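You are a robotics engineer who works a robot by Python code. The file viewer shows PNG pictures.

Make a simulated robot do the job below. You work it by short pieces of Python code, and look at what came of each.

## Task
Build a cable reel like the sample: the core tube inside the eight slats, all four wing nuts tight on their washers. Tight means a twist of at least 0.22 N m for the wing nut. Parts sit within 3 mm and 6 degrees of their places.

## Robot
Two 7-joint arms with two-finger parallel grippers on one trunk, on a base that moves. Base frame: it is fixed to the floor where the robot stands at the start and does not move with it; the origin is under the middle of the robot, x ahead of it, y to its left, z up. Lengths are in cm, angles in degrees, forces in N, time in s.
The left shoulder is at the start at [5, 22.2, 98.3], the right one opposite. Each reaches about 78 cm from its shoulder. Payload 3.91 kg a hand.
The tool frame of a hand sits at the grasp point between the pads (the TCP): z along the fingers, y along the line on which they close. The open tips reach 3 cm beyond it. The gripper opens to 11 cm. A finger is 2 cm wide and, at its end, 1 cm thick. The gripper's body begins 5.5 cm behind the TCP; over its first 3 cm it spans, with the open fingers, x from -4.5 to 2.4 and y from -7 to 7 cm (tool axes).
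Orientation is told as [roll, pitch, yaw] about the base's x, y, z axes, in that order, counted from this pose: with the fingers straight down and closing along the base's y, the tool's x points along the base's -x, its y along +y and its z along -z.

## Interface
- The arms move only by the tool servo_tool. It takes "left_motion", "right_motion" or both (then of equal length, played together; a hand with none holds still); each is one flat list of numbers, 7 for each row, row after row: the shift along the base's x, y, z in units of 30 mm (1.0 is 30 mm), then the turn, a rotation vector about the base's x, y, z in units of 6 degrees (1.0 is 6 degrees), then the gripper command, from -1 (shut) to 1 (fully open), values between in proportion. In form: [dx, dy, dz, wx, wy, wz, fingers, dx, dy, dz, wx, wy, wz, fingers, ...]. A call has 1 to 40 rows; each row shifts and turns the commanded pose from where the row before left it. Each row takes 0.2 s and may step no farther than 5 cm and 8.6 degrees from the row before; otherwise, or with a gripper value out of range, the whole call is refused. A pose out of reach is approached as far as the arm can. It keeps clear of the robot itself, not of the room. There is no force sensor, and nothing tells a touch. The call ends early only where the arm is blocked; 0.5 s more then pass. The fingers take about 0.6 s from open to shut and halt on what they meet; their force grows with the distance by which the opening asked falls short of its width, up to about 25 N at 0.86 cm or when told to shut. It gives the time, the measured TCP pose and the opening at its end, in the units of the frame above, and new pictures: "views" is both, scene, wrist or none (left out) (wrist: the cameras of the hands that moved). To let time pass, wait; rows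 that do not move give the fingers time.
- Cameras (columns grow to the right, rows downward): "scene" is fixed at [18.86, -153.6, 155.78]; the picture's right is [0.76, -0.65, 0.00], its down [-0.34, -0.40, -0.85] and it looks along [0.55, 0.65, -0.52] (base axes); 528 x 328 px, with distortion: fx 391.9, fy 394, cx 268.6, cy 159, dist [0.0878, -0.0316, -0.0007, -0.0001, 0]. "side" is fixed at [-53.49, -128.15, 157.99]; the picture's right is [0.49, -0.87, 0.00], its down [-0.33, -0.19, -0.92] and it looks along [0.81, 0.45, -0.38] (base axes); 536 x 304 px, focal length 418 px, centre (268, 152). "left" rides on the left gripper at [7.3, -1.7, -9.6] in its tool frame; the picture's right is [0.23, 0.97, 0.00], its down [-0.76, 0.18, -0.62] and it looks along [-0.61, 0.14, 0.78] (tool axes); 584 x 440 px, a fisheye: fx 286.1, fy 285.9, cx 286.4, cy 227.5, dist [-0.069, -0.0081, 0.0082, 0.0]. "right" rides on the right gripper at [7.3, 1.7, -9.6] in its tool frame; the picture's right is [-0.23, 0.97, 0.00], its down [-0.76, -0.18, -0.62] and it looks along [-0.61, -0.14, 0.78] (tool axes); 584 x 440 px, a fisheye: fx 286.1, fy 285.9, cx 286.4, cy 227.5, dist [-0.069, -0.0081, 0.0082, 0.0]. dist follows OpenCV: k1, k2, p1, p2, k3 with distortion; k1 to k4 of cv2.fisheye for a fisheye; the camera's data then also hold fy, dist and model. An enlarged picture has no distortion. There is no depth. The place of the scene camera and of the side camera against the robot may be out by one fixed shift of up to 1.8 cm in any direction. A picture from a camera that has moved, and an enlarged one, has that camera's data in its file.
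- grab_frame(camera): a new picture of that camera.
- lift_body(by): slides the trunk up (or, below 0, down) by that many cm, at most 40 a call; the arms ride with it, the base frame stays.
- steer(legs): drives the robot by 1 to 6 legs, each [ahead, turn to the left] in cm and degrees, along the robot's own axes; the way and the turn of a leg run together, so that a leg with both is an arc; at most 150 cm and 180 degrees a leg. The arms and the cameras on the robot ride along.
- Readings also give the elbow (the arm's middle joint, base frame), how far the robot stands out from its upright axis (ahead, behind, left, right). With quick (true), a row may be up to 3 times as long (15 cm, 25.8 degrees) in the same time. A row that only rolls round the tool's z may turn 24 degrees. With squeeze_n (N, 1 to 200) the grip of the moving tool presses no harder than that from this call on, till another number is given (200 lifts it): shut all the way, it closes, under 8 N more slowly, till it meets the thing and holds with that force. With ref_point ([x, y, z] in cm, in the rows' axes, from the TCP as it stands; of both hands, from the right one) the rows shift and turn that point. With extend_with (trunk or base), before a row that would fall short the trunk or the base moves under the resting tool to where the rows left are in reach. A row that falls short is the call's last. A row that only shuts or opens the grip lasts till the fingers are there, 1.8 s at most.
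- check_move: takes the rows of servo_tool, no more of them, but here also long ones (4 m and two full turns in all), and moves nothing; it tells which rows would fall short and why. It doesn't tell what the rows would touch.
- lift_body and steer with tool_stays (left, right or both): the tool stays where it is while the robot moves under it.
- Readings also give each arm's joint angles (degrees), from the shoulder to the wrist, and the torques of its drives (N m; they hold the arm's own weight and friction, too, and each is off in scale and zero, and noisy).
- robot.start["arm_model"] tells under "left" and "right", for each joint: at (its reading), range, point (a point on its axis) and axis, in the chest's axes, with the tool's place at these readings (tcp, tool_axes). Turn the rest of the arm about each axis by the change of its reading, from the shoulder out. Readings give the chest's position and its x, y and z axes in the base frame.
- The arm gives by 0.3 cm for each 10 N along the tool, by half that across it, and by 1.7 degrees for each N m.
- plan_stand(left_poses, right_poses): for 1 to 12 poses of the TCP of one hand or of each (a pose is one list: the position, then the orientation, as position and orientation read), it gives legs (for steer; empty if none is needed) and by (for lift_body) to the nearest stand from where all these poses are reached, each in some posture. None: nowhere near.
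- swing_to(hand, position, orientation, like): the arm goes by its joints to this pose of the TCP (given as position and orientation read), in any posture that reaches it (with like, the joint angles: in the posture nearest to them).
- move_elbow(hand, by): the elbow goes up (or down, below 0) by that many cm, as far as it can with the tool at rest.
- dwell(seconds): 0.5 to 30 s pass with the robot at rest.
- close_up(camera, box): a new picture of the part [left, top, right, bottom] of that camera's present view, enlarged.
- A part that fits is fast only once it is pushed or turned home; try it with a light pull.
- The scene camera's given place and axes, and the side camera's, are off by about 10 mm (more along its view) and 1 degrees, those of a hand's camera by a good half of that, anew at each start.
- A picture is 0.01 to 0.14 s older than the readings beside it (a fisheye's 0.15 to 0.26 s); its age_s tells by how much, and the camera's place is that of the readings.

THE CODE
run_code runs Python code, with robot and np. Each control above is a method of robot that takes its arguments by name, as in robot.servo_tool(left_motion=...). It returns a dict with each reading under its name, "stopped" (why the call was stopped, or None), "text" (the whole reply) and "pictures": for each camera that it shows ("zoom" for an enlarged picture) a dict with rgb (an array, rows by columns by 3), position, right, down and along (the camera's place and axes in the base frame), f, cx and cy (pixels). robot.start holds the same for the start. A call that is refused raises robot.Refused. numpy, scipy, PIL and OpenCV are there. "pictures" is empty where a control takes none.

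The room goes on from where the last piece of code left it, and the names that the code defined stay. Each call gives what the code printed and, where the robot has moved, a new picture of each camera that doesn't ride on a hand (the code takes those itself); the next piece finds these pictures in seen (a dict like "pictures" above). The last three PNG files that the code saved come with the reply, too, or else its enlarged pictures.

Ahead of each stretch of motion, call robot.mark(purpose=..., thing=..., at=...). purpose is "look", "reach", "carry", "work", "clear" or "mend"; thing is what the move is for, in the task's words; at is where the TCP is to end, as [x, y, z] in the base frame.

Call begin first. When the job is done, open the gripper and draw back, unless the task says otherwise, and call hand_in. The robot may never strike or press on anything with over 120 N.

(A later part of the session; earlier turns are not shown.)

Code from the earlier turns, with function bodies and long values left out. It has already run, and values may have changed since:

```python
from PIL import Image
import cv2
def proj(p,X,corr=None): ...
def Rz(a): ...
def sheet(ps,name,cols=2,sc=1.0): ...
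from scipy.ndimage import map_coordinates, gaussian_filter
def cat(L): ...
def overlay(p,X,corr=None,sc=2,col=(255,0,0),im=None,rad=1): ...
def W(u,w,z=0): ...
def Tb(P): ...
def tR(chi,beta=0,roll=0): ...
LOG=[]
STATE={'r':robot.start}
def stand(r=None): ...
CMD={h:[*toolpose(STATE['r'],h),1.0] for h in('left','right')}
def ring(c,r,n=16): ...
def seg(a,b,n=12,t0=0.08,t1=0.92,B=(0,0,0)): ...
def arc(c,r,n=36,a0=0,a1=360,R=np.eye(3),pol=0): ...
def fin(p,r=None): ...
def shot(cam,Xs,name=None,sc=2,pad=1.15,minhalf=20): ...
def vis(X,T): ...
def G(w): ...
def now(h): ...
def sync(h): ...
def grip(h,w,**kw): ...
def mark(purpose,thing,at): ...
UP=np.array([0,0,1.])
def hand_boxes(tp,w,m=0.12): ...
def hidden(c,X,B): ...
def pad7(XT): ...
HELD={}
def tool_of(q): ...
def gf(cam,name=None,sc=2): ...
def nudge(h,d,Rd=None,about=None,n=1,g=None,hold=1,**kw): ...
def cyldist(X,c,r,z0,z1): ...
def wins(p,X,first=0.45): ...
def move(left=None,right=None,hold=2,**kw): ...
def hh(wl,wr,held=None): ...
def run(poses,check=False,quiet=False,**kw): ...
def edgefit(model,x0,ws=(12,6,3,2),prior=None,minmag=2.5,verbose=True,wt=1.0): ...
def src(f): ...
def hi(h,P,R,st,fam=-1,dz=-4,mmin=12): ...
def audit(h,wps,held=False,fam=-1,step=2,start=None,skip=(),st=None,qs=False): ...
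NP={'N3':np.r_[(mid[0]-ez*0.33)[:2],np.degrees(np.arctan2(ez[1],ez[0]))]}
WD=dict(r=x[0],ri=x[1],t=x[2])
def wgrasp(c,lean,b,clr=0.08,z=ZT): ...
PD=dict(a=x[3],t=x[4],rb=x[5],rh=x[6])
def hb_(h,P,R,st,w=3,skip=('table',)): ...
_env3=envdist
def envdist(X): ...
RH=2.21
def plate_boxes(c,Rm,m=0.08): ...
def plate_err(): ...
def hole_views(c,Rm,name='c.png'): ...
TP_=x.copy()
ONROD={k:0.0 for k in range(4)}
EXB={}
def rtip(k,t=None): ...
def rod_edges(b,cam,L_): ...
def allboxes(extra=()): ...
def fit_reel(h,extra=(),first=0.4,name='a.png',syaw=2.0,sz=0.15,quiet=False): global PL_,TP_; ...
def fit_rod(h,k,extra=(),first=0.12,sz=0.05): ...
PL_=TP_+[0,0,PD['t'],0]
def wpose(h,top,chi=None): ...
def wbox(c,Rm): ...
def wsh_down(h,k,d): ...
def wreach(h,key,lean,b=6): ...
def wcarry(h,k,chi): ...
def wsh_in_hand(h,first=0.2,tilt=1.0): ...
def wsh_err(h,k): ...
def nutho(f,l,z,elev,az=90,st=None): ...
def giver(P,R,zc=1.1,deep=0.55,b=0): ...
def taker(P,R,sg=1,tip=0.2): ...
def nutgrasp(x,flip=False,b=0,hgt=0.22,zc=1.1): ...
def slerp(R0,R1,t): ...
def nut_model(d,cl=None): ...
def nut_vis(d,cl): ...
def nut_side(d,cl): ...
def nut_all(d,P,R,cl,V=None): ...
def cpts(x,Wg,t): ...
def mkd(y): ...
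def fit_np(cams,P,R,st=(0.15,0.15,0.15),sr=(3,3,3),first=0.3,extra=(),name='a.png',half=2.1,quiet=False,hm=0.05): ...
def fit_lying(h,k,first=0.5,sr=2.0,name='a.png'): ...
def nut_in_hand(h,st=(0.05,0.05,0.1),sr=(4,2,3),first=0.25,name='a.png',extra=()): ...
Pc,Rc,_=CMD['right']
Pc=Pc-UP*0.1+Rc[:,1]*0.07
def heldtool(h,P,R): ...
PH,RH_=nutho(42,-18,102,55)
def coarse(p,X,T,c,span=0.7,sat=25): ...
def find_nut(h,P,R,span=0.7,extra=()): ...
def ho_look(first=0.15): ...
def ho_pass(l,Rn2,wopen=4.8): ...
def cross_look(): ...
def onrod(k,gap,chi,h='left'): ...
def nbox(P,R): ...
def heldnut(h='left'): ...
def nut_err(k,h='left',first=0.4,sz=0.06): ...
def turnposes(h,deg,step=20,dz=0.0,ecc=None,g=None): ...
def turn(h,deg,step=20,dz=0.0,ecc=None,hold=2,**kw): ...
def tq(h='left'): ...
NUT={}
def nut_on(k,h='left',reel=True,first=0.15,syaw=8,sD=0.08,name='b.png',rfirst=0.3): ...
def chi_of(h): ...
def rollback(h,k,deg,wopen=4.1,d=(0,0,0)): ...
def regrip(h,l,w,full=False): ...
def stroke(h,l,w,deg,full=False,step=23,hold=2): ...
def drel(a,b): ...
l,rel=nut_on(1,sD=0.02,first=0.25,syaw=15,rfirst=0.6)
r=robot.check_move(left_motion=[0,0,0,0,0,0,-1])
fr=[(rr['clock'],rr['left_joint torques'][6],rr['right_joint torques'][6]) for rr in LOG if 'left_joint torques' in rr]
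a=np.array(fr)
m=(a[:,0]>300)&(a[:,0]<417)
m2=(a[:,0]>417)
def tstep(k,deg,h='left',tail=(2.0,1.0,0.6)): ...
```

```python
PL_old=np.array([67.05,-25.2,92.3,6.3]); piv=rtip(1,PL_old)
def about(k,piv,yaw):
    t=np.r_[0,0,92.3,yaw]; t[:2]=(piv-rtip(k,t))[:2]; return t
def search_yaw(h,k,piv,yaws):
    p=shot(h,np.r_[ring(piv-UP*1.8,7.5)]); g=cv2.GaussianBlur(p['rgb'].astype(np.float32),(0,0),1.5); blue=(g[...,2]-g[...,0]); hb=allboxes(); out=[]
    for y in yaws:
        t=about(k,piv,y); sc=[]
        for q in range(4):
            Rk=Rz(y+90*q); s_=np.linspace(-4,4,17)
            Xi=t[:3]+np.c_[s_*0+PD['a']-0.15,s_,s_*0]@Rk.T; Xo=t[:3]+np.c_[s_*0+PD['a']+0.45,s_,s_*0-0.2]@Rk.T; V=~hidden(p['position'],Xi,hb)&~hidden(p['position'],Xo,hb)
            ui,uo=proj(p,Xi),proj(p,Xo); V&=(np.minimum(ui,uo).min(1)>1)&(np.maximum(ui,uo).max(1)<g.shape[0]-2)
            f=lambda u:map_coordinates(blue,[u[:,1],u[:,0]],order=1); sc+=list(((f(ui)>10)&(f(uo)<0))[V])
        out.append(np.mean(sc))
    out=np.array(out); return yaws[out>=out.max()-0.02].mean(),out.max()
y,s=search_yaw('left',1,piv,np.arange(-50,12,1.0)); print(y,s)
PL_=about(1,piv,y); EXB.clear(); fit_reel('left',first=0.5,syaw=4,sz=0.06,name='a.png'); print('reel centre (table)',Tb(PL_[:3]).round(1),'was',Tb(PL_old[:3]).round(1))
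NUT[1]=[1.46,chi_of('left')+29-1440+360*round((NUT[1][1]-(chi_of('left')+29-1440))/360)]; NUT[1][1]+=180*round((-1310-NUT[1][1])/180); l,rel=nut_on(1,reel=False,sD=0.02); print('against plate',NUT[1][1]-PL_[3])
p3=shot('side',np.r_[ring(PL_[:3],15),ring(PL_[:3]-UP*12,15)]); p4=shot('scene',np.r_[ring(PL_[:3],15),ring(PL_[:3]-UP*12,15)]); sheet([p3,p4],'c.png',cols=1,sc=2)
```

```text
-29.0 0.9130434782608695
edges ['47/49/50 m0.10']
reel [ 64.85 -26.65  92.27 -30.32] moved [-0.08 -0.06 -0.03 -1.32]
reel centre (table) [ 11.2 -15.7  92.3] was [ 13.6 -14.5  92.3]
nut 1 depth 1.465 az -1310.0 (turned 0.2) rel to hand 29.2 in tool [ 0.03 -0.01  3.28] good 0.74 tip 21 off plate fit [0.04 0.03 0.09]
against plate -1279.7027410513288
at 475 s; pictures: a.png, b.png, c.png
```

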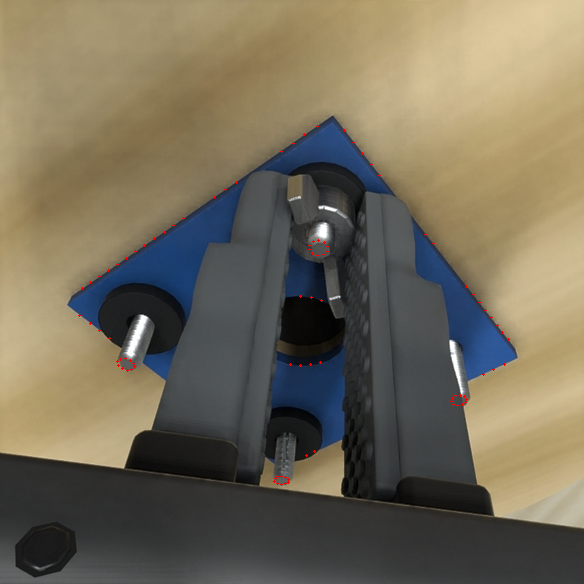

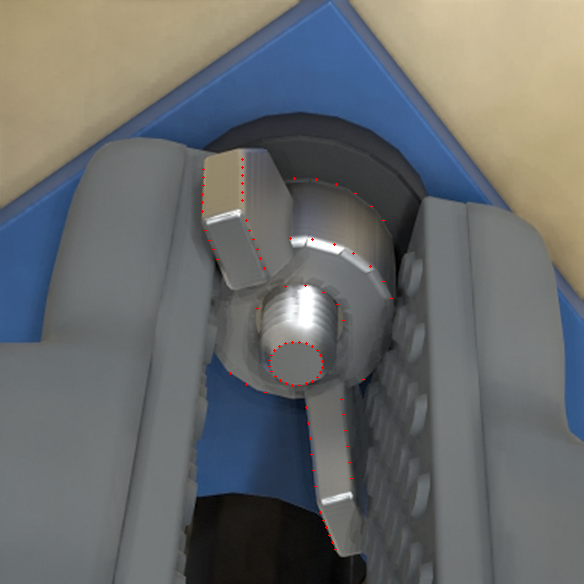

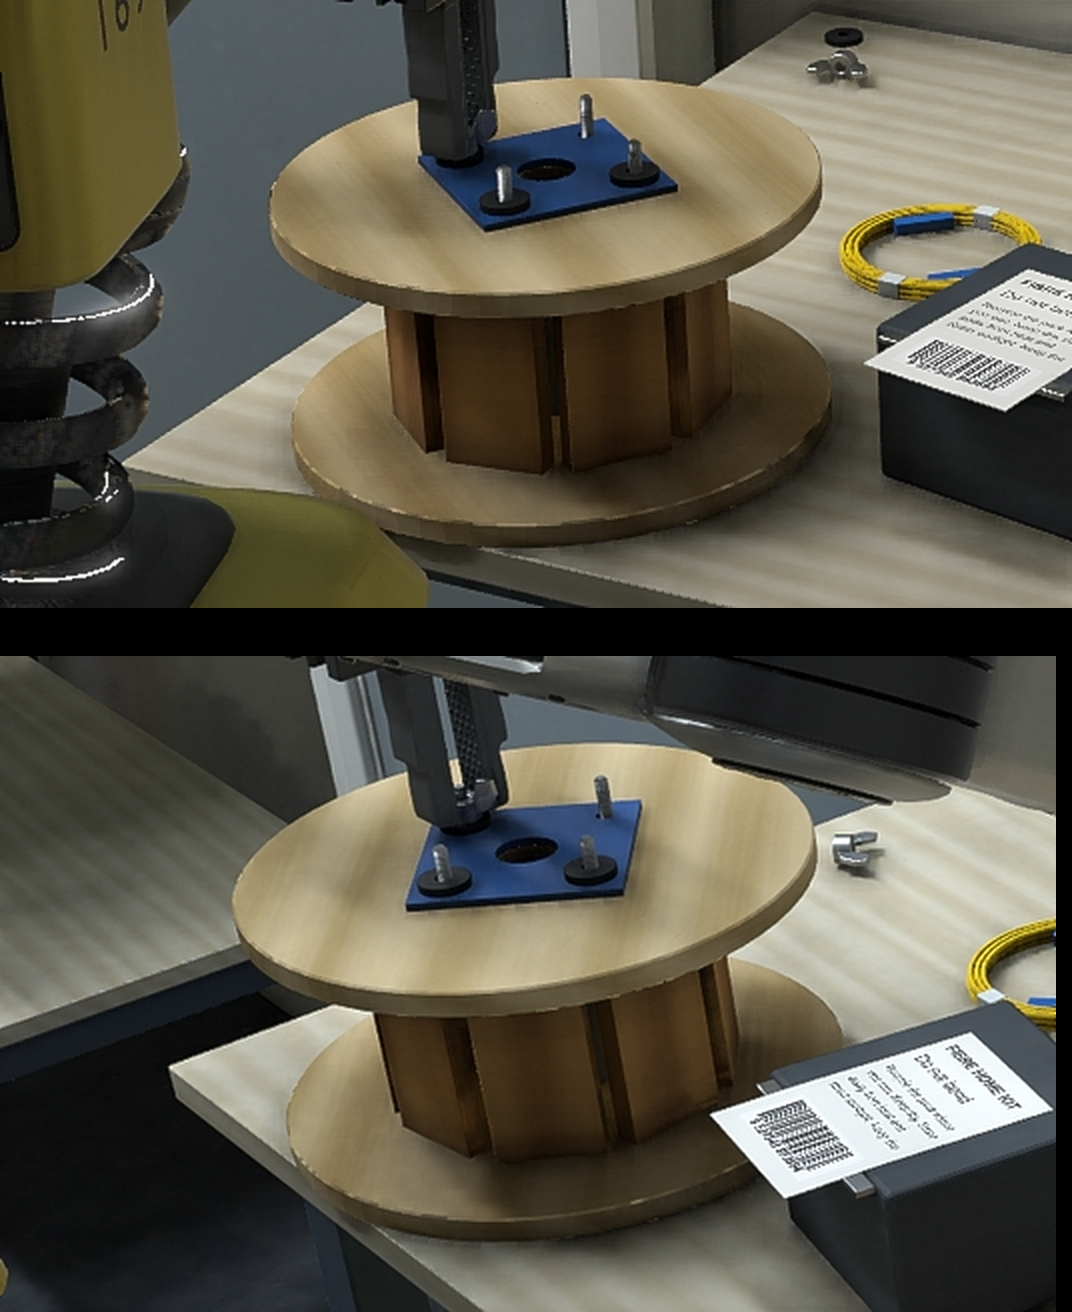

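```python
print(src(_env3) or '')
Pn,Rn=fit_lying('right','N4',first=0.4,sr=5); print(Tb(Pn))
print([Tb(rtip(k)).round(1).tolist() for k in range(4)])
st=stand()
for k in range(4): print(k,[hb_('left',rtip(k)+UP*2,tR(c),st,3,skip=('table','rods','top','slats')) for c in(200,)],hb_('right',*wgrasp(rtip(k),190,6,0,TP_[2]+0.4),st,3.5,skip=('table','rods','top','slats')))
```

```text
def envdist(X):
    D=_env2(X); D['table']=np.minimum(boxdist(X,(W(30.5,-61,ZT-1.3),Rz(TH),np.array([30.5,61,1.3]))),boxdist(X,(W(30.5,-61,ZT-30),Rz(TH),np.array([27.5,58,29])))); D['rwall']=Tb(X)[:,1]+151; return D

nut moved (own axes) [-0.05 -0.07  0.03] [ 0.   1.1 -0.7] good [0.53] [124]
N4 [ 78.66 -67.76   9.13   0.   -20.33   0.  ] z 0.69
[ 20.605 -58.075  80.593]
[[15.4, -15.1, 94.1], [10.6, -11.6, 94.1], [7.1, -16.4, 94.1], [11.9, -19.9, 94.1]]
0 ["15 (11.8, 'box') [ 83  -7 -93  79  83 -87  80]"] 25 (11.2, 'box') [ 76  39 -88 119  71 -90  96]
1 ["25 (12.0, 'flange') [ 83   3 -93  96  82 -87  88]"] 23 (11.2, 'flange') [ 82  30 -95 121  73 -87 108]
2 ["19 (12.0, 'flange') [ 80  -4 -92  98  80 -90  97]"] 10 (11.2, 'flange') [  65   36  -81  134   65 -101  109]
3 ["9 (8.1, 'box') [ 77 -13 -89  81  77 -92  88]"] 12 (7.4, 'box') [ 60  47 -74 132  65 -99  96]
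at 475 s; pictures: a.png
```

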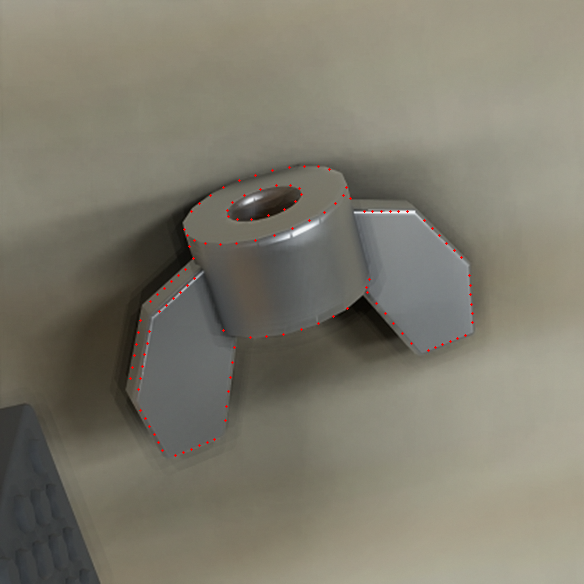

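```python
mark('clear','wing nut',CMD['left'][0]); grip('left',2.9,quiet=True); print(tq())
x=NP['N4'].copy(); hs=np.sign(Rn[2,0]); sp=np.r_[Rn[:2,0]/np.linalg.norm(Rn[:2,0]),0]*hs   # toward the high wing
xl=x.copy(); xl[:2]+=sp[:2]*0.24; xl[4]=0
PN,RN=nutgrasp(xl,hgt=0.22); Pl=np.r_[PN[:2],Pn[2]+3.3]; sync('right'); print(now('right')[0],Pl,PN)
mark('reach','wing nut',PN)
move(right=[(Pl+UP*0.9,RN,G(2.4),0.9),(Pl,RN,None,0.35)],smooth=2)
NP['N4']=xl; Pn,Rn=fit_lying('right','N4',first=0.4,sr=8); P,R=tool_of(fin(gf('right'))); print('in tool',(R.T@(Pn+Rn[:,2]*1.2-P)).round(2),STATE['r']['right_width'])
```

```text
[ 8.84 -0.85  7.61  1.16  0.07  0.06  0.02]
[ 79.805 -67.268  85.996] [ 79.783 -67.819  83.893] [ 79.783 -67.819  83.126]
 right t=478.0 err [-0.08 -0.12  0.03 -0.12 -0.15 -0.12] w 2.42 q [ 60  92 -97  90  91 -53  16]
nut moved (own axes) [ 0.12 -0.   -0.04] [ 0.3 -0.1 -3.7] good [0.62] [80]
N4 [ 78.64 -67.88   9.     0.    -3.69   0.  ] z 0.74
in tool [-0.16  0.24  3.29] 2.42
at 478 s; pictures: scene, side, a.png
```

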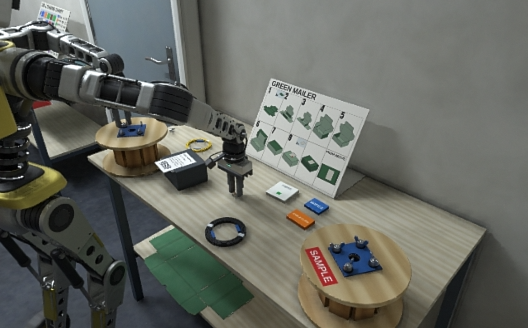

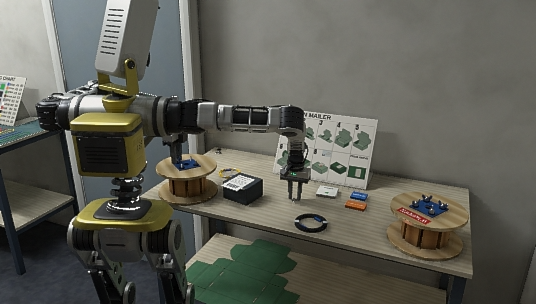

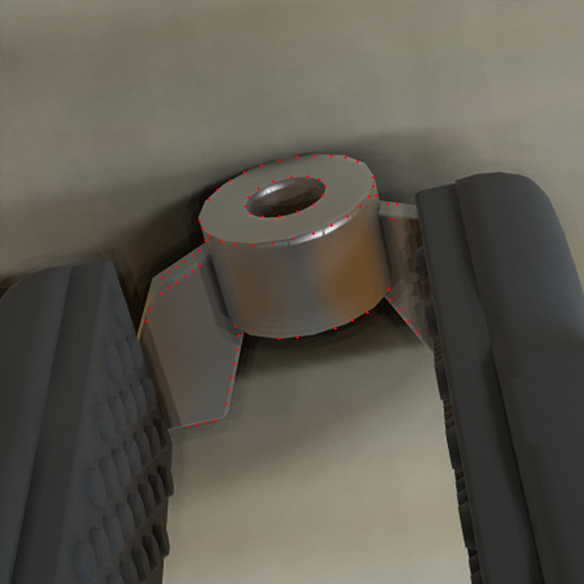

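```python
r=grip('right',4.5,quiet=True); Pn,Rn=fit_lying('right','N4',first=0.4,sr=8); assert abs(NP['N4'][4])<8
P,R=tool_of(fin(gf('right'))); l=R.T@(Pn+Rn[:,2]*1.1-P); print(l)
Pc,Rc,_=CMD['right']; Pc=Pc+Rc@(l-[0,0,2.5])
run({'right':[(Pc,Rc,G(4.5)),(Pc,Rc,G(4.1)),(Pc,Rc,G(2.8))]})
Pn,Rn=fit_lying('right','N4',first=0.3,sr=8); P,R=tool_of(fin(gf('right'))); HELD['right']=(R.T@(Pn-P),R.T@Rn); print(HELD['right'][0].round(2),HELD['right'][1].round(3))
```

```text
nut moved (own axes) [ 0.26  0.04 -0.04] [ -0.8   0.7 -16.2] good [0.55] [125]
N4 [ 78.56 -67.63   9.83   0.   -19.93   0.  ] z 0.76
Traceback (most recent call last):
  File "code264", line 1, in <module>
    r=grip('right',4.5,quiet=True); Pn,Rn=fit_lying('right','N4',first=0.4,sr=8); assert abs(NP['N4'][4])<8
                                                                                         ^^^^^^^^^^^^^^^^^^
AssertionError
at 479 s; pictures: scene, side, a.png
```

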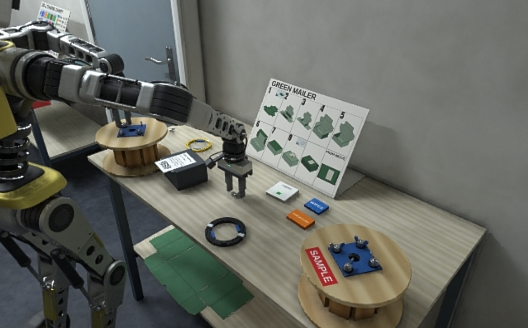

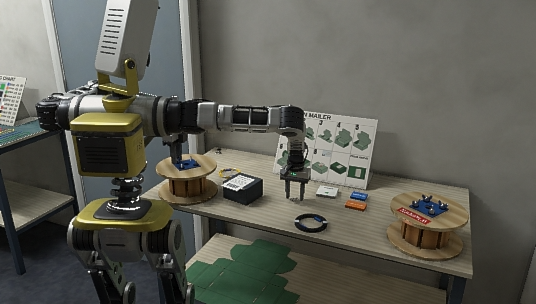

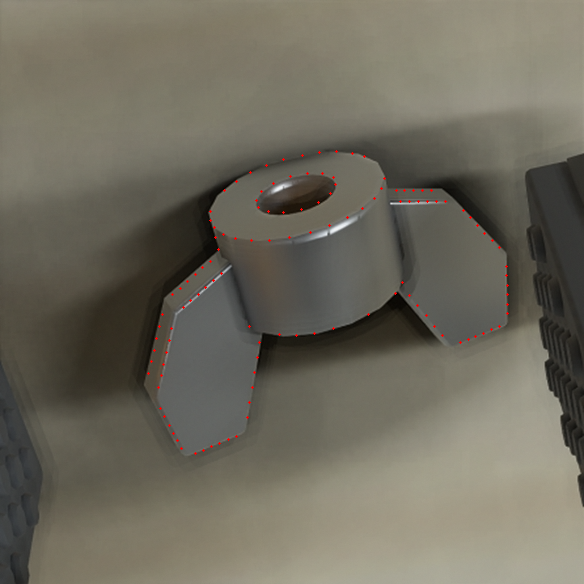

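```python
P,R=tool_of(fin(gf('right'))); c=Pn+Rn[:,2]*1.1; Rt=tR(NP['N4'][2]+180,0,3); print((Rt.T@Rn).round(2))
Pt=c-Rt@[0,0,2.42]; Pc,Rc,_=CMD['right']; Pc=Pc+(Pt-P); Rc=Rt@R.T@Rc
run({'right':[(Pc+UP*0.25,Rc,G(4.3)),(Pc,Rc,G(4.0)),(Pc,Rc,G(4.0)),(Pc,Rc,G(2.85)),(Pc,Rc,G(2.85))]})
Pn,Rn=fit_lying('right','N4',first=0.3,sr=8); P,R=tool_of(fin(gf('right'))); HELD['right']=(R.T@(Pn-P),R.T@Rn); print(HELD['right'][0].round(2),HELD['right'][1].round(3))
```

```text
[[-0.    0.01 -1.  ]
 [ 0.96  0.29 -0.  ]
 [ 0.29 -0.96 -0.01]]
 right t=480.0 err [-0.13 -0.16  0.05  0.06 -0.13 -0.04] w 3.25 q [ 59  90 -97  92  86 -53  20]
nut moved (own axes) [-0.06  0.05 -0.01] [-1.   0.3  4.3] good [0.58] [113]
N4 [ 78.56 -67.67  10.46   0.   -15.6    0.  ] z 0.81
[ 1.05 -0.02  2.4 ] [[ 0.005  0.017 -1.   ]
 [ 0.975  0.221  0.009]
 [ 0.221 -0.975 -0.015]]
at 480 s; pictures: scene, side, a.png
```

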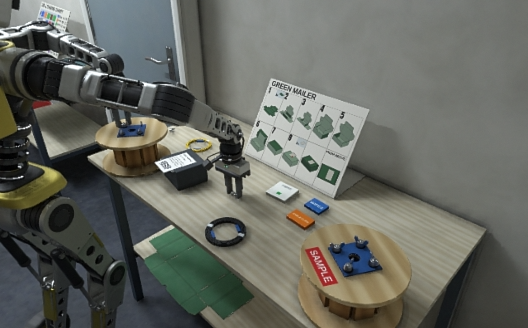

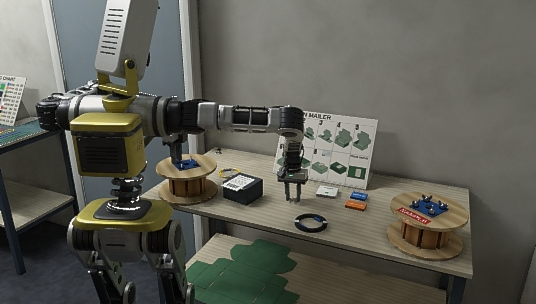

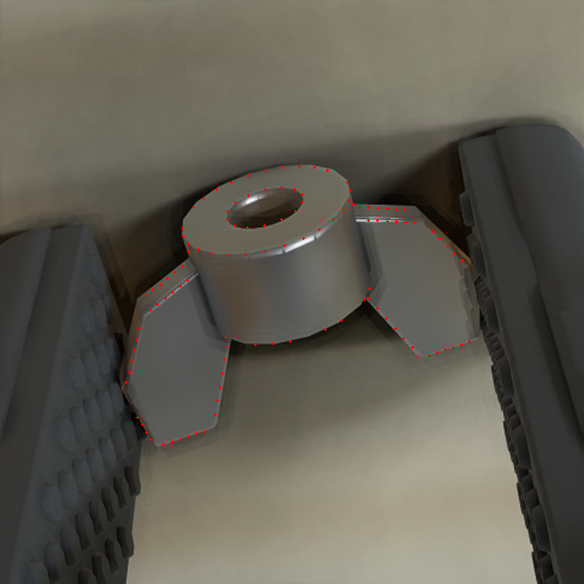

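```python
PA,RA=heldtool('right',PH,RH_); mark('carry','wing nut',PA)
nudge('right',UP*0.8,n=1,hold=3)
Pn,Rn=nut_in_hand('right',st=(0.05,0.05,0.05),sr=(5,2,8)); print(HELD['right'][0].round(2),HELD['right'][1].round(3))
```

```text
right t=481.1 err [-0.25 -0.05  0.01 -0.01 -0.21 -0.03] w 3.25 q [ 60  91 -96  93  85 -55  20]
nut moved (own axes) [ 0.    0.01 -0.  ] [ 0.8 -0.2  0.2] good [0.59] [113]
[ 1.05 -0.01  2.39] [[ 0.002  0.003 -1.   ]
 [ 0.976  0.218  0.003]
 [ 0.218 -0.976 -0.003]]
at 481 s; pictures: scene, side, a.png
```

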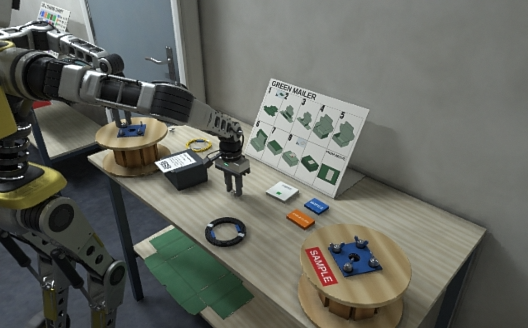

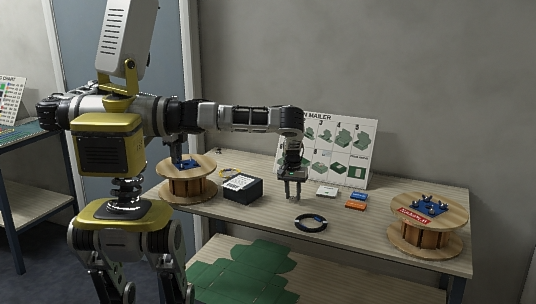

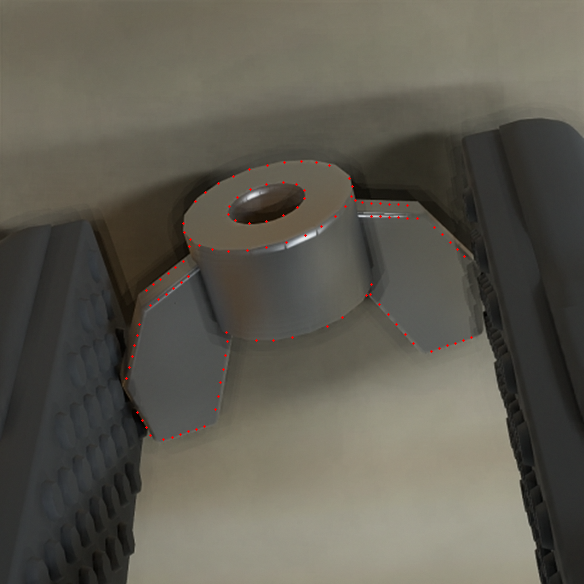

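```python
_envB=envdist
def envdist(X):
    D=_envB(X); D['rods']=cyldist(X,PL_[:3],6.0,90,94.7); D['top']=cyldist(X,PL_[:3],12.05,80,92.0); D.pop('slats',None); D.pop('flange',None); return D
def deroll(Rn,RA):
    v=Rn.T@RA[:,1]; a=np.degrees(np.arctan2(v[1],v[0])); a=(a+90)%180-90; return Rn@Rz(a)
def ho_paths(PH,RH_,via):
    l,Rl=HELD['right']; Rd=deroll(Rl,np.eye(3)); RA=RH_@Rd.T; PA=PH-RA@l; PB,RB=taker(PH,RH_); P0,R0,_=CMD['right']; L0,LR0,_=CMD['left']
    wr=[(P0+UP*8,slerp(R0,RA,0.1),None)]+[(v,slerp(R0,RA,f),None) for v,f in via]+[(PA+UP*0.5-RA[:,2]*5,RA,None),(PA,RA,None,2.5)]
    wl=[(L0+UP*3.5,None,G(2.9),2.0),((L0+UP*3.5)*0.4+(PB-RB[:,2]*7)*0.6+UP*1.5,slerp(LR0,RB,0.6),None),(PB-RB[:,2]*5,RB,None,2.0)]
    audit('right',wr,qs=True); audit('left',wl,qs=True); hh(wl,wr); return wl,wr,PA
PH,RH_=nutho(39,-17,102.5,55); print(Tb(PH))
wl,wr,PA=ho_paths(PH,RH_,[(W(22,-46,101),0.6)]); ok=move(left=wl,right=wr,check=True)
```

```text
[ 18.016 -19.469 102.5  ]
right 23/2.2ta[ 78 -66  16] 16/7.9[ 83 -71   4] 22/9.7[ 90 -74 -10] 27/8.9[ 99 -73 -23] 28/9.6[108 -74 -37] 23/10.5[116 -75 -48] 23/12.8[123 -73 -55] 34/12.3[129 -70 -62] 31/10.9[133 -66 -67] 31/8.3[132 -59 -68] 32/7.7[131 -58 -68]
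left 26/-0.6ro[ 83 -87 -13] 21/2.1ro[ 83 -94 -10] 20/4.2[ 87 -94   0] 22/5.9[ 90 -93  11] 24/7.6[ 92 -91  24] 26/9.2[ 92 -89  38] 31/10.0[ 92 -83  52] 33/10.4[ 90 -77  67] 33/10.7[ 86 -73  81] 33/10.8[ 86 -73  84]
hand-hand [34.9, 34.9, 33.5, 30.0, 27.5, 25.1, 19.1, 11.3, 4.7, 3.4]
22 rows: every row is in reach
at 481 s; pictures: scene, side
```

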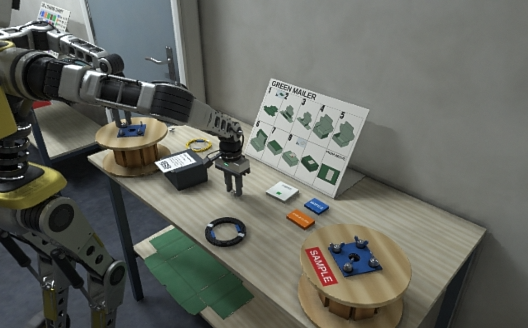

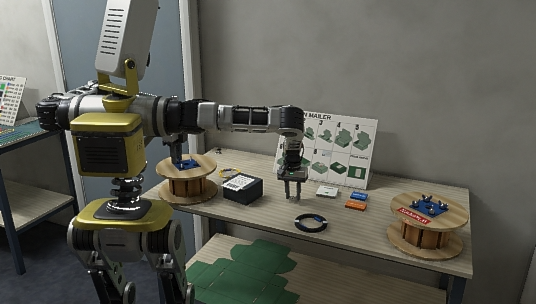

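```python
def ho_meet():
    P,R=tool_of(fin(gf('right'))); Pn,Rn=P+R@HELD['right'][0],R@HELD['right'][1]
    fit_np(['right'],Pn,Rn,st=(0.03,0.03,0.03),sr=(4,2,6),first=0.2,name='a.png')
    Pn2=find_nut('left',Pn,Rn); Pn2,Rn2=fit_np(['left'],Pn2,Rn,st=(0.1,0.1,0.1),sr=(0.5,1,3),first=0.1,name='b.png')
    Rd=deroll(Rn,R); Pl,Rl=now('left'); print('shift',(Rn.T@(Pn2-Pn)).round(2),'nut in left',(Rl.T@(Pn2-Pl)).round(2),(Rl.T@Rd).round(3).tolist()); return Pn2,Rd
move(left=wl,right=wr,check='go'); Pn2,Rd=ho_meet()
```

```text
left t=485.6 err [-0.08 -0.02 -0.38 -0.14  0.29 -0.23] w 2.89 q [ 95  13 -89  98  99 -56  84]
 right t=485.6 err [-0.23 -0.17 -0.06 -0.06  0.2  -0.14] w 3.25 q [ 80  74 -90 112 136 -55 -72]
nut moved (own axes) [ 0.   -0.01 -0.01] [-0.7  1.2  0.5] good [0.67] [114]
coarse [ 0.79 -0.71 -2.71]
nut moved (own axes) [-0.03 -0.01 -0.07] [-0.3  0.1  1.5] good [0.75] [91]
shift [-0.02  0.01 -0.08] nut in left [ 0.13 -0.25  8.06] [[1.0, -0.0, 0.003], [-0.0, -1.0, -0.001], [0.003, 0.001, -1.0]]
at 486 s; pictures: scene, side, a.png, b.png
```

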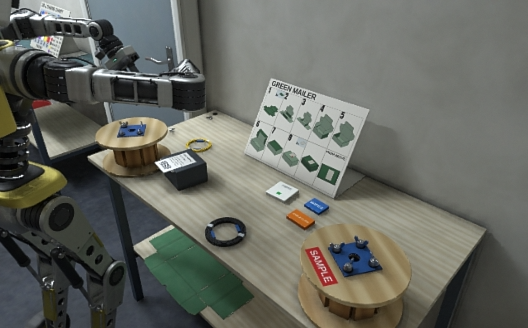

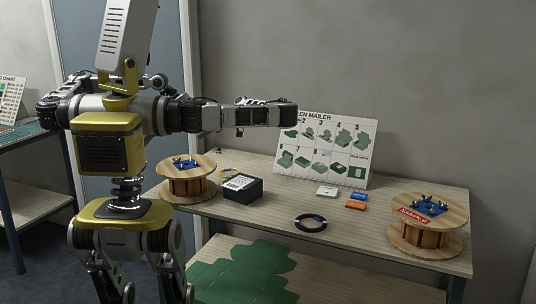

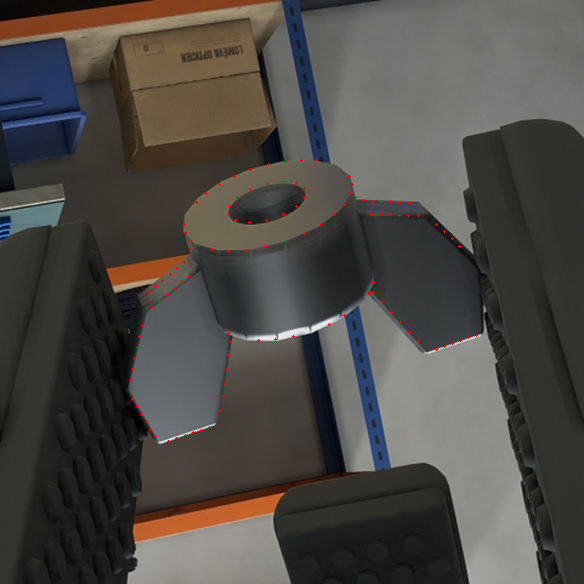

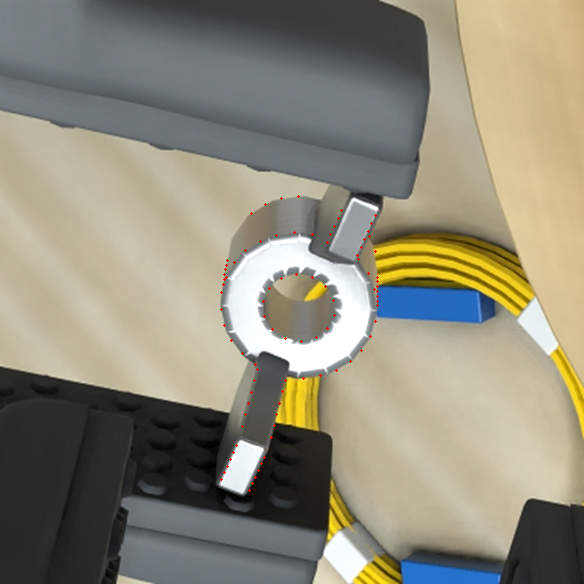

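```python
def ho_in(Pn2,Rd):
    PB,RB=taker(Pn2,Rd,tip=0.22); sync('left'); mark('reach','wing nut',PB)
    move(left=[(PB-RB[:,2]*2.5,RB,None,2.5),(PB,RB,None,1.3)],smooth=2); return ho_look()
Pn2,Rn2,l=ho_in(Pn2,Rd)
```

```text
left t=487.0 err [ 0.09 -0.06  0.06 -0.07  0.1  -0.15] w 2.89 q [ 91   8 -92  93  94 -53  84]
coarse [ 0.83 -1.21 -7.21]
nut moved (own axes) [-0.1  -0.02 -0.15] [0.5 0.1 0.9] good [0.74] [80]
shift [-0.06  0.01 -0.19] nut in left [0.   0.08 3.32] [[0.979, 0.202, 0.004], [0.202, -0.979, 0.008], [0.005, -0.007, -1.0]]
at 487 s; pictures: scene, side, b.png
```

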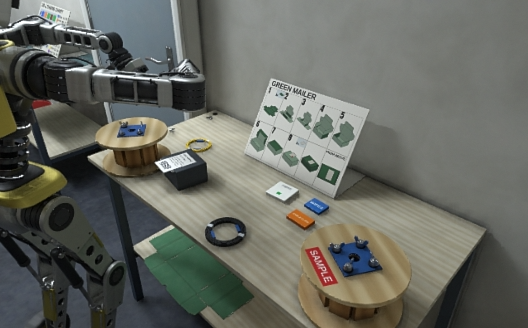

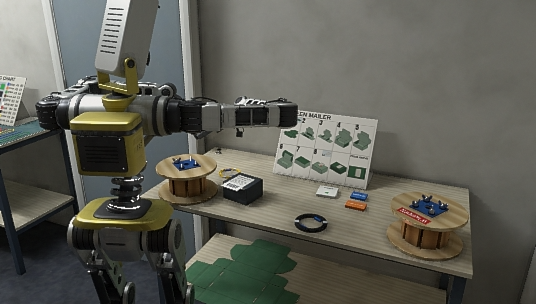

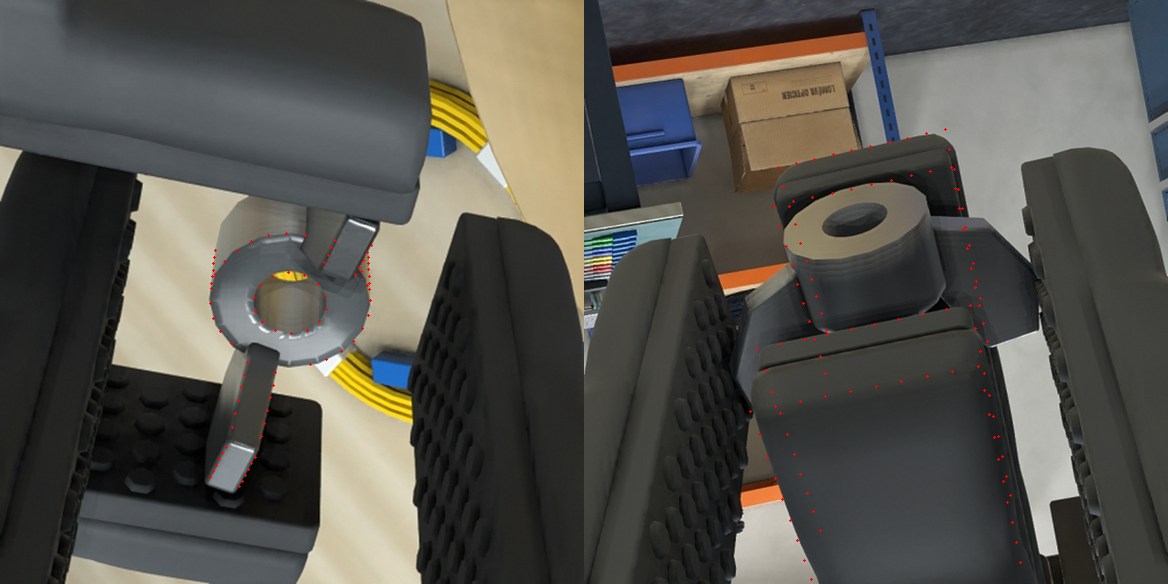

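```python
def ho_pass(l,Rn2,wopen=4.8):
    Pc,Rc,_=CMD['left']; d=np.array([l[0],l[1],np.clip(l[2]-3.22,-0.3,0.3)]); Pc=Pc+Rc@d
    run({'left':[(Pc,Rc,G(2.3)),(Pc,Rc,G(1.9)),(Pc,Rc,-1),(Pc,Rc,-1)]}); w=STATE['r']['left_width']; assert 1.25<w<1.6,w
    HELD['left']=(l-d,now('left')[1].T@Rn2); mark('clear','wing nut',CMD['right'][0]-CMD['right'][1][:,2]*6); grip('right',wopen,quiet=True)
    P,R=tool_of(fin(gf('left'))); a=np.degrees(np.arctan2(HELD['left'][1][1,0],HELD['left'][1][0,0])); best=None
    for da in(0,-10,10):
        Rl=Rz(a+da)@np.diag([1.,-1,-1]); Pn,Rn=fit_np(['left'],P+R@HELD['left'][0],R@Rl,st=(0.1,0.04,0.04),sr=(0.2,1.5,4),first=0.25,name=None)
        if best is None or STATE['nutgood'][0]>best[0]+0.03: best=(STATE['nutgood'][0],Pn,Rn,STATE['nutims'])
    _,Pn,Rn,ims=best; sheet(ims,'a.png',cols=1); HELD['left']=(R.T@(Pn-P),R.T@Rn); print(HELD['left'][0].round(2),HELD['left'][1].round(3).tolist(),STATE['r']['left_width'])
ho_pass(np.array([0.0,0.08,3.28]),Rn2); cross_look()
def rod_paths(k,q7,wr,gap=0.4):
    """left from the hand-over to over rod k, arriving with about this last joint angle"""
    st=stand(); q=hi('left',rtip(k)+UP*3.3,tR(200),st)[1]; chi=200+q7-q[6]; P1,R1=onrod(k,gap,chi); PL0,RL0,_=CMD['left']
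    wl=[(PL0+1e-3,None,None,0.0005),(PL0*0.5+P1*0.5+UP*2,slerp(RL0,R1,0.55),None),(P1+UP*1.5,R1,None),(P1,R1,None,1.2)]
    audit('left',wl,qs=True); audit('right',wr,qs=True); hh(wl,wr); return wl,P1
P0,R0,_=CMD['right']; RW_=tR(215,5)
wr=[(P0-R0[:,2]*6,None,None,3),(W(25,-36,103),slerp(R0,RW_,0.5),G(4.4)),(W(28,-40,101),RW_,None)]
wl,P1=rod_paths(3,160,wr); ok=move(left=wl,right=wr,check=True)
```

```text
left t=488.2 err [ 0.16 -0.1   0.2  -0.06  0.07 -0.16] w 1.34 q [ 91   7 -92  93  94 -53  84]
nut moved (own axes) [0.09 0.02 0.  ] [ 0.5  0.3 -1.6] good [0.58] [74]
nut moved (own axes) [ 0.09 -0.    0.  ] [0.2 0.3 1.1] good [0.36] [80]
nut moved (own axes) [ 0.06  0.03 -0.01] [0.1 1.6 8.7] good [0.65] [75]
[ 0.06 -0.01  3.23] [[0.974, 0.223, 0.026], [0.223, -0.975, 0.009], [0.028, -0.003, -1.0]] 1.34
coarse [ 0.8  8.  -0. ]
nut moved (own axes) [ 0.02 -0.13  0.06] [-0.1 -0.5  0.1] good [0.57] [79]
seen from the right [ 0.09 -0.12  0.08]
left 30/7.1[ 86 -62  85] 30/7.1[ 86 -62  85] 29/6.9[ 84 -64  90] 26/6.3[ 79 -71 106] 22/5.8[ 76 -80 122] 18/4.7[ 77 -85 136] 14/3.0ro[ 79 -90 149] 11/1.2ro[ 81 -91 158] 11/0.1ro[ 83 -89 160] 11/0.1ro[ 83 -89 160]
right 31/8.3[132 -59 -69] 34/11.2[130 -69 -65] 35/12.4[125 -69 -56] 34/11.9[117 -69 -43] 35/12.4[105 -74 -29] 35/11.9[ 95 -79 -12] 32/11.1[ 89 -82   3] 25/10.5[ 83 -89  15] 24/10.4[ 82 -91  17]
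hand-hand [1.0, 3.6, 6.2, 9.5, 10.6, 10.4, 10.6, 9.6, 9.7]
19 rows: every row is in reach
at 489 s; pictures: scene, side, a.png, b.png
```

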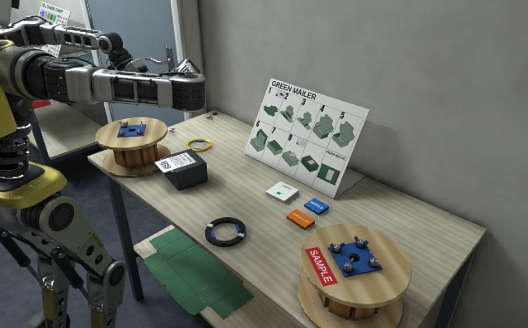

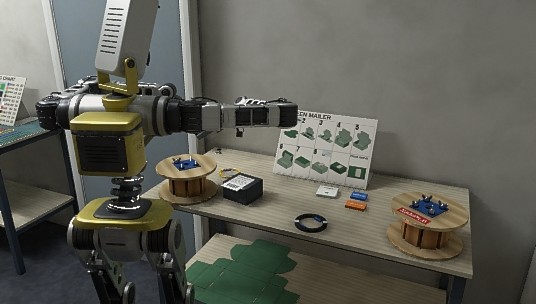

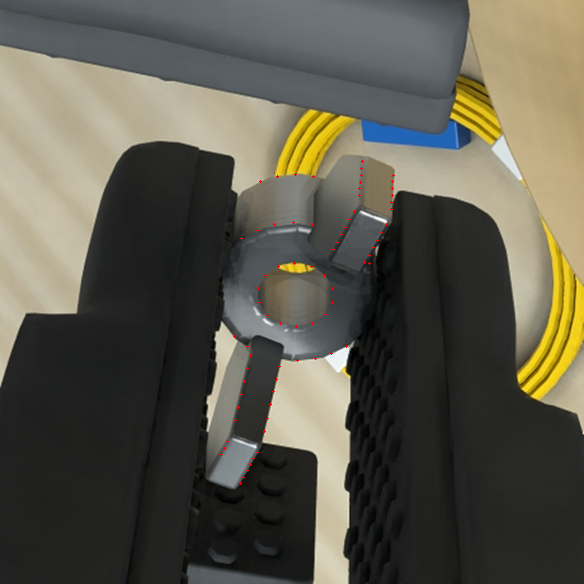

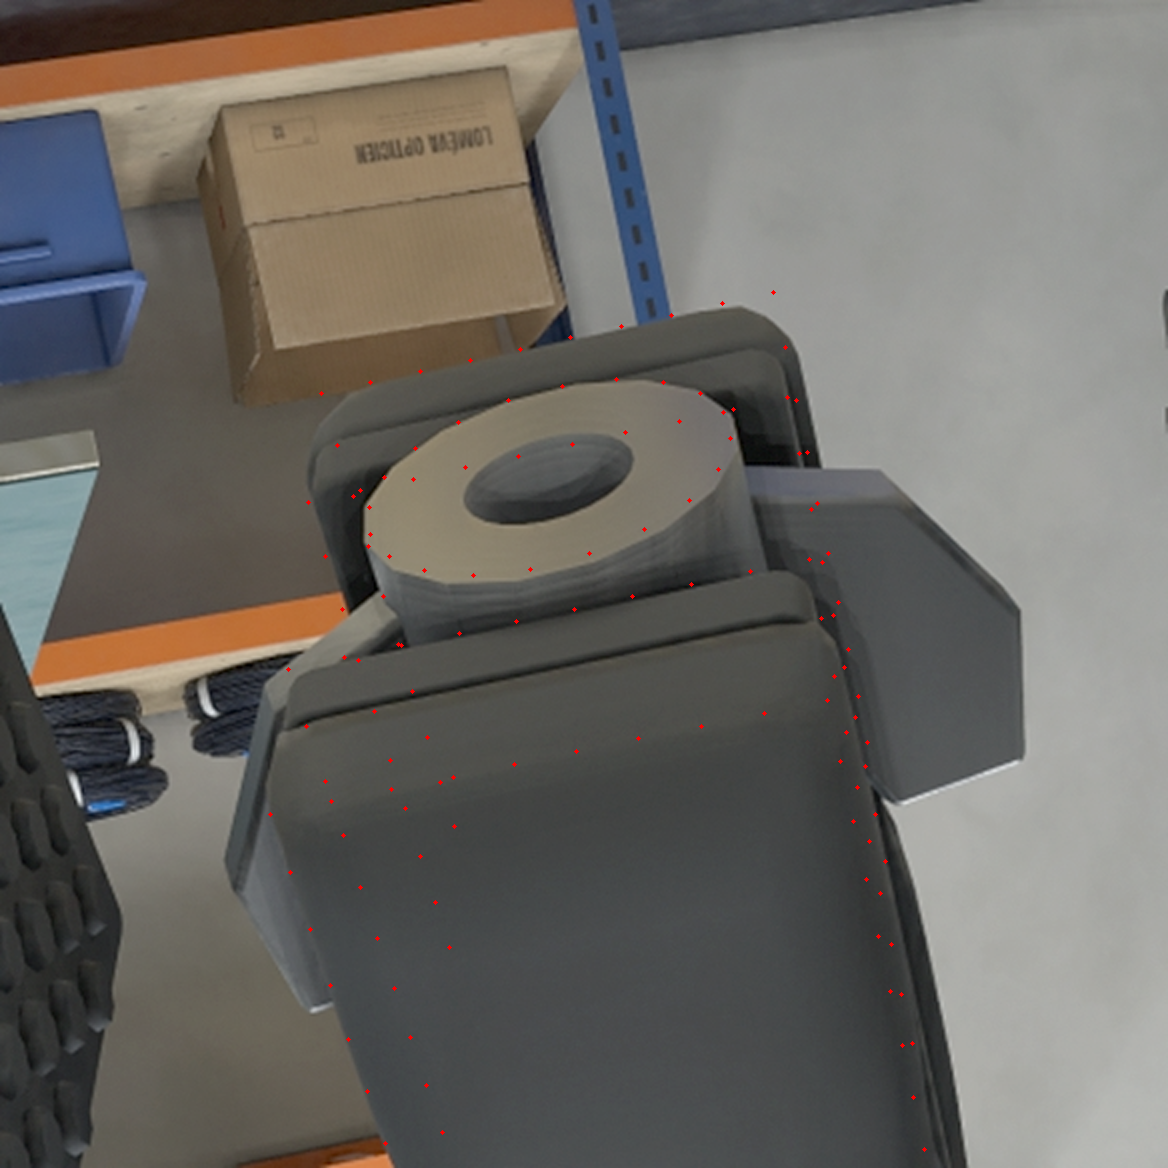

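```python
HELD['left']=(np.array([0.09,0.0,3.23]),Rz(13)@np.diag([1.,-1,-1]))
ONROD[1]=1.42; EXB['n1']=nbox(rtip(1)-UP*NUT[1][0],Rz(NUT[1][1]))
for k in(1,2,3): EXB['w%d'%k]=wbox(rtip(k)-UP*(RH-PD['t']-WD['t']),np.eye(3))
wl,P1=rod_paths(3,160,wr,gap=0.45); mark('carry','wing nut',P1-UP*1.5)
move(left=wl,right=wr,check='go')
d=nut_err(3,first=0.6)
```

```text
left 30/7.1[ 86 -62  85] 30/7.1[ 86 -62  85] 29/6.9[ 84 -64  90] 26/6.3[ 78 -71 107] 22/5.8[ 75 -80 122] 17/4.7[ 76 -86 137] 13/3.0ro[ 78 -91 150] 10/1.2ro[ 80 -93 159] 10/0.1ro[ 82 -90 160] 10/0.1ro[ 82 -90 160]
right 31/8.3[132 -59 -69] 34/11.2[130 -69 -65] 35/12.4[125 -69 -56] 34/11.9[117 -69 -43] 35/12.4[105 -74 -29] 35/11.9[ 95 -79 -12] 32/11.1[ 89 -82   3] 25/10.5[ 83 -89  15] 24/10.4[ 82 -91  17]
hand-hand [1.0, 3.6, 6.2, 9.5, 10.5, 10.4, 10.5, 9.5, 9.6]
 left t=492.7 err [ 0.13  0.08 -0.01  0.14 -0.25 -0.06] w 1.34 q [  98  -15 -105   81  100  -74  160]
 right t=492.7 err [-0.09 -0.13  0.01 -0.3   0.2  -0.29] w 4.43 q [ 91  78 -93 105  88 -84  18]
edges ['48/52/52 m0.05']
reel [ 64.84 -26.31  92.1  -30.3 ] moved [-0.02  0.34 -0.21  0.02]
tip-bore [-0.164  0.254 -0.607] tilt [-0.2 -0.1]
at 493 s; pictures: scene, side, a.png, b.png
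```

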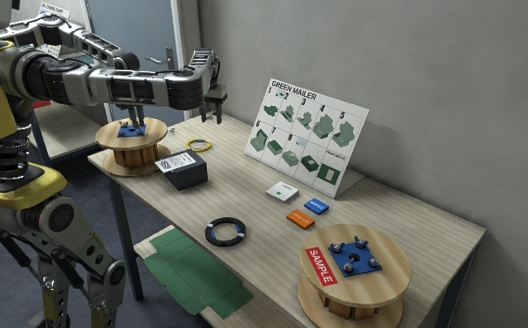

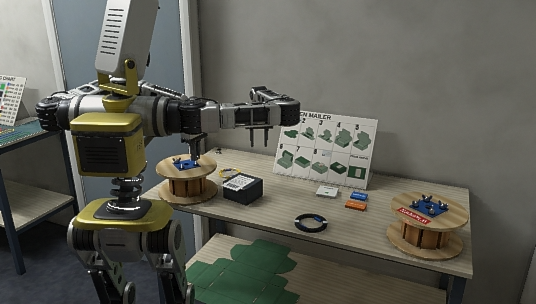

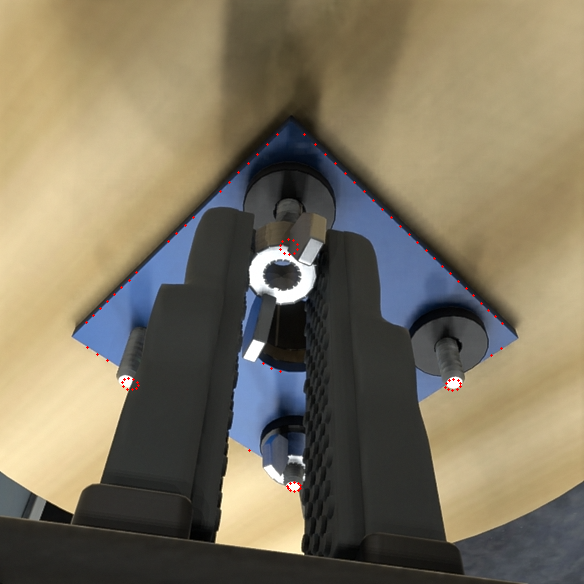

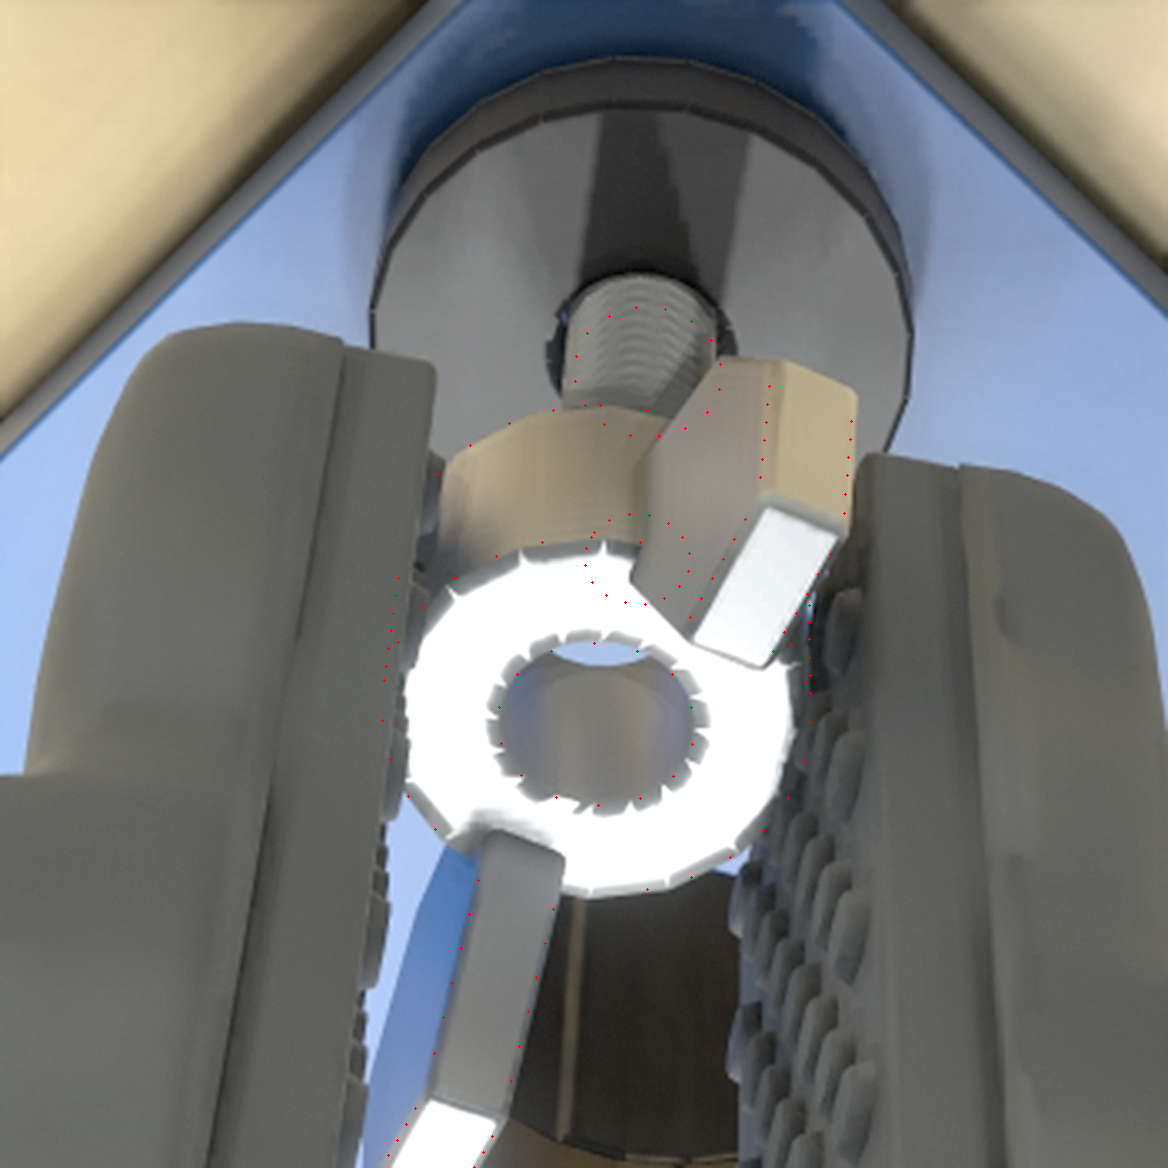

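```python
def pl_edges2(c,Rm,cam,mode):
    d=PD; L=[]; cl=Rm.T@(cam-c)
    for k in range(4):
        Rk=Rm@Rz(90*k); front=(Rz(90*k).T@cl)[0]>d['a']+0.8
        for z in(0,-d['t']):
            X,T=seg(c+Rk@[d['a'],-d['a'],z],c+Rk@[d['a'],d['a'],z],24,.05,.95); use=(z==0 and (mode!='b' or not front)) or (z<0 and front and mode!='t')
            L.append((X,np.c_[T,np.full(24,float(use))]))
    L.append(pad7(arc(c,d['rb'],28,R=Rm))); return cat(L)
def fit_reel(h,extra=(),first=0.4,name='a.png',syaw=2.0,sz=0.15,quiet=False):
    global PL_,TP_
    t0=PL_.copy(); p=shot(h,ring(t0[:3],6.4)); hb0=allboxes(extra); hb=hb0+[(rtip(k)-UP*0.9,np.eye(3),np.array([.33,.33,1.0])) for k in range(4)]
    hbt=sum([hand_boxes(now(q),STATE['r'][q+'_width'],0.2) for q in('left','right')],[])+list(extra); res=[]
    for mode in'bt':
        x=t0.copy()
        for md,ws in((mode,wins(p,t0[:3],first)),('a',(2.0,1.5))):
            X,T=pl_edges2(x[:3],Rz(x[3]),p['position'],md); V=T[:,6]*~hidden(p['position'],X,hb)
            Vt=np.concatenate([~hidden(p['position'],arc(rtip(k,x),0.2,12)[0],hbt) for k in range(4)])*float(md=='a')
            def m(x):
                X,T=pl_edges2(x[:3],Rz(x[3]),p['position'],md); T[:,6]=V; X2,T2=cat([pad7(arc(rtip(k,x),0.197,12)) for k in range(4)]); T2[:,6]=Vt
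                return [(p,np.r_[X,X2],np.r_[T,T2],None)]
            x,sd,obs=edgefit(m,x,ws,prior=lambda x:[(x[2]-t0[2])/sz,(x[3]-t0[3])/syaw],verbose=False)
        X,T=m(x)[0][1:3]; e,nn,ok=obs[0]; good=((np.abs(((proj(p,X)-e)*nn).sum(1))<0.7)&ok).sum()/T[:,6].sum(); res.append((good,x,vis(X,T)))
    good,x,X=max(res,key=lambda a:a[0]); PL_=x.copy(); TP_=x-[0,0,PD['t'],0]; STATE['reelgood']=good
    print('reel',x.round(2),'moved',(x-t0).round(2),'good',[round(float(a[0]),2) for a in res],len(X))
    if name: Image.fromarray(overlay(p,X,None,1)).save(name)
    return x
d=nut_err(3,first=0.6)
```

```text
reel [ 64.87 -26.52  92.24 -30.32] moved [ 0.04 -0.21 -0.07 -0.02] good [0.5, 0.62] 105
tip-bore [-0.127  0.047 -0.466] tilt [-0.2 -0.1]
at 493 s; pictures: a.png, b.png
```

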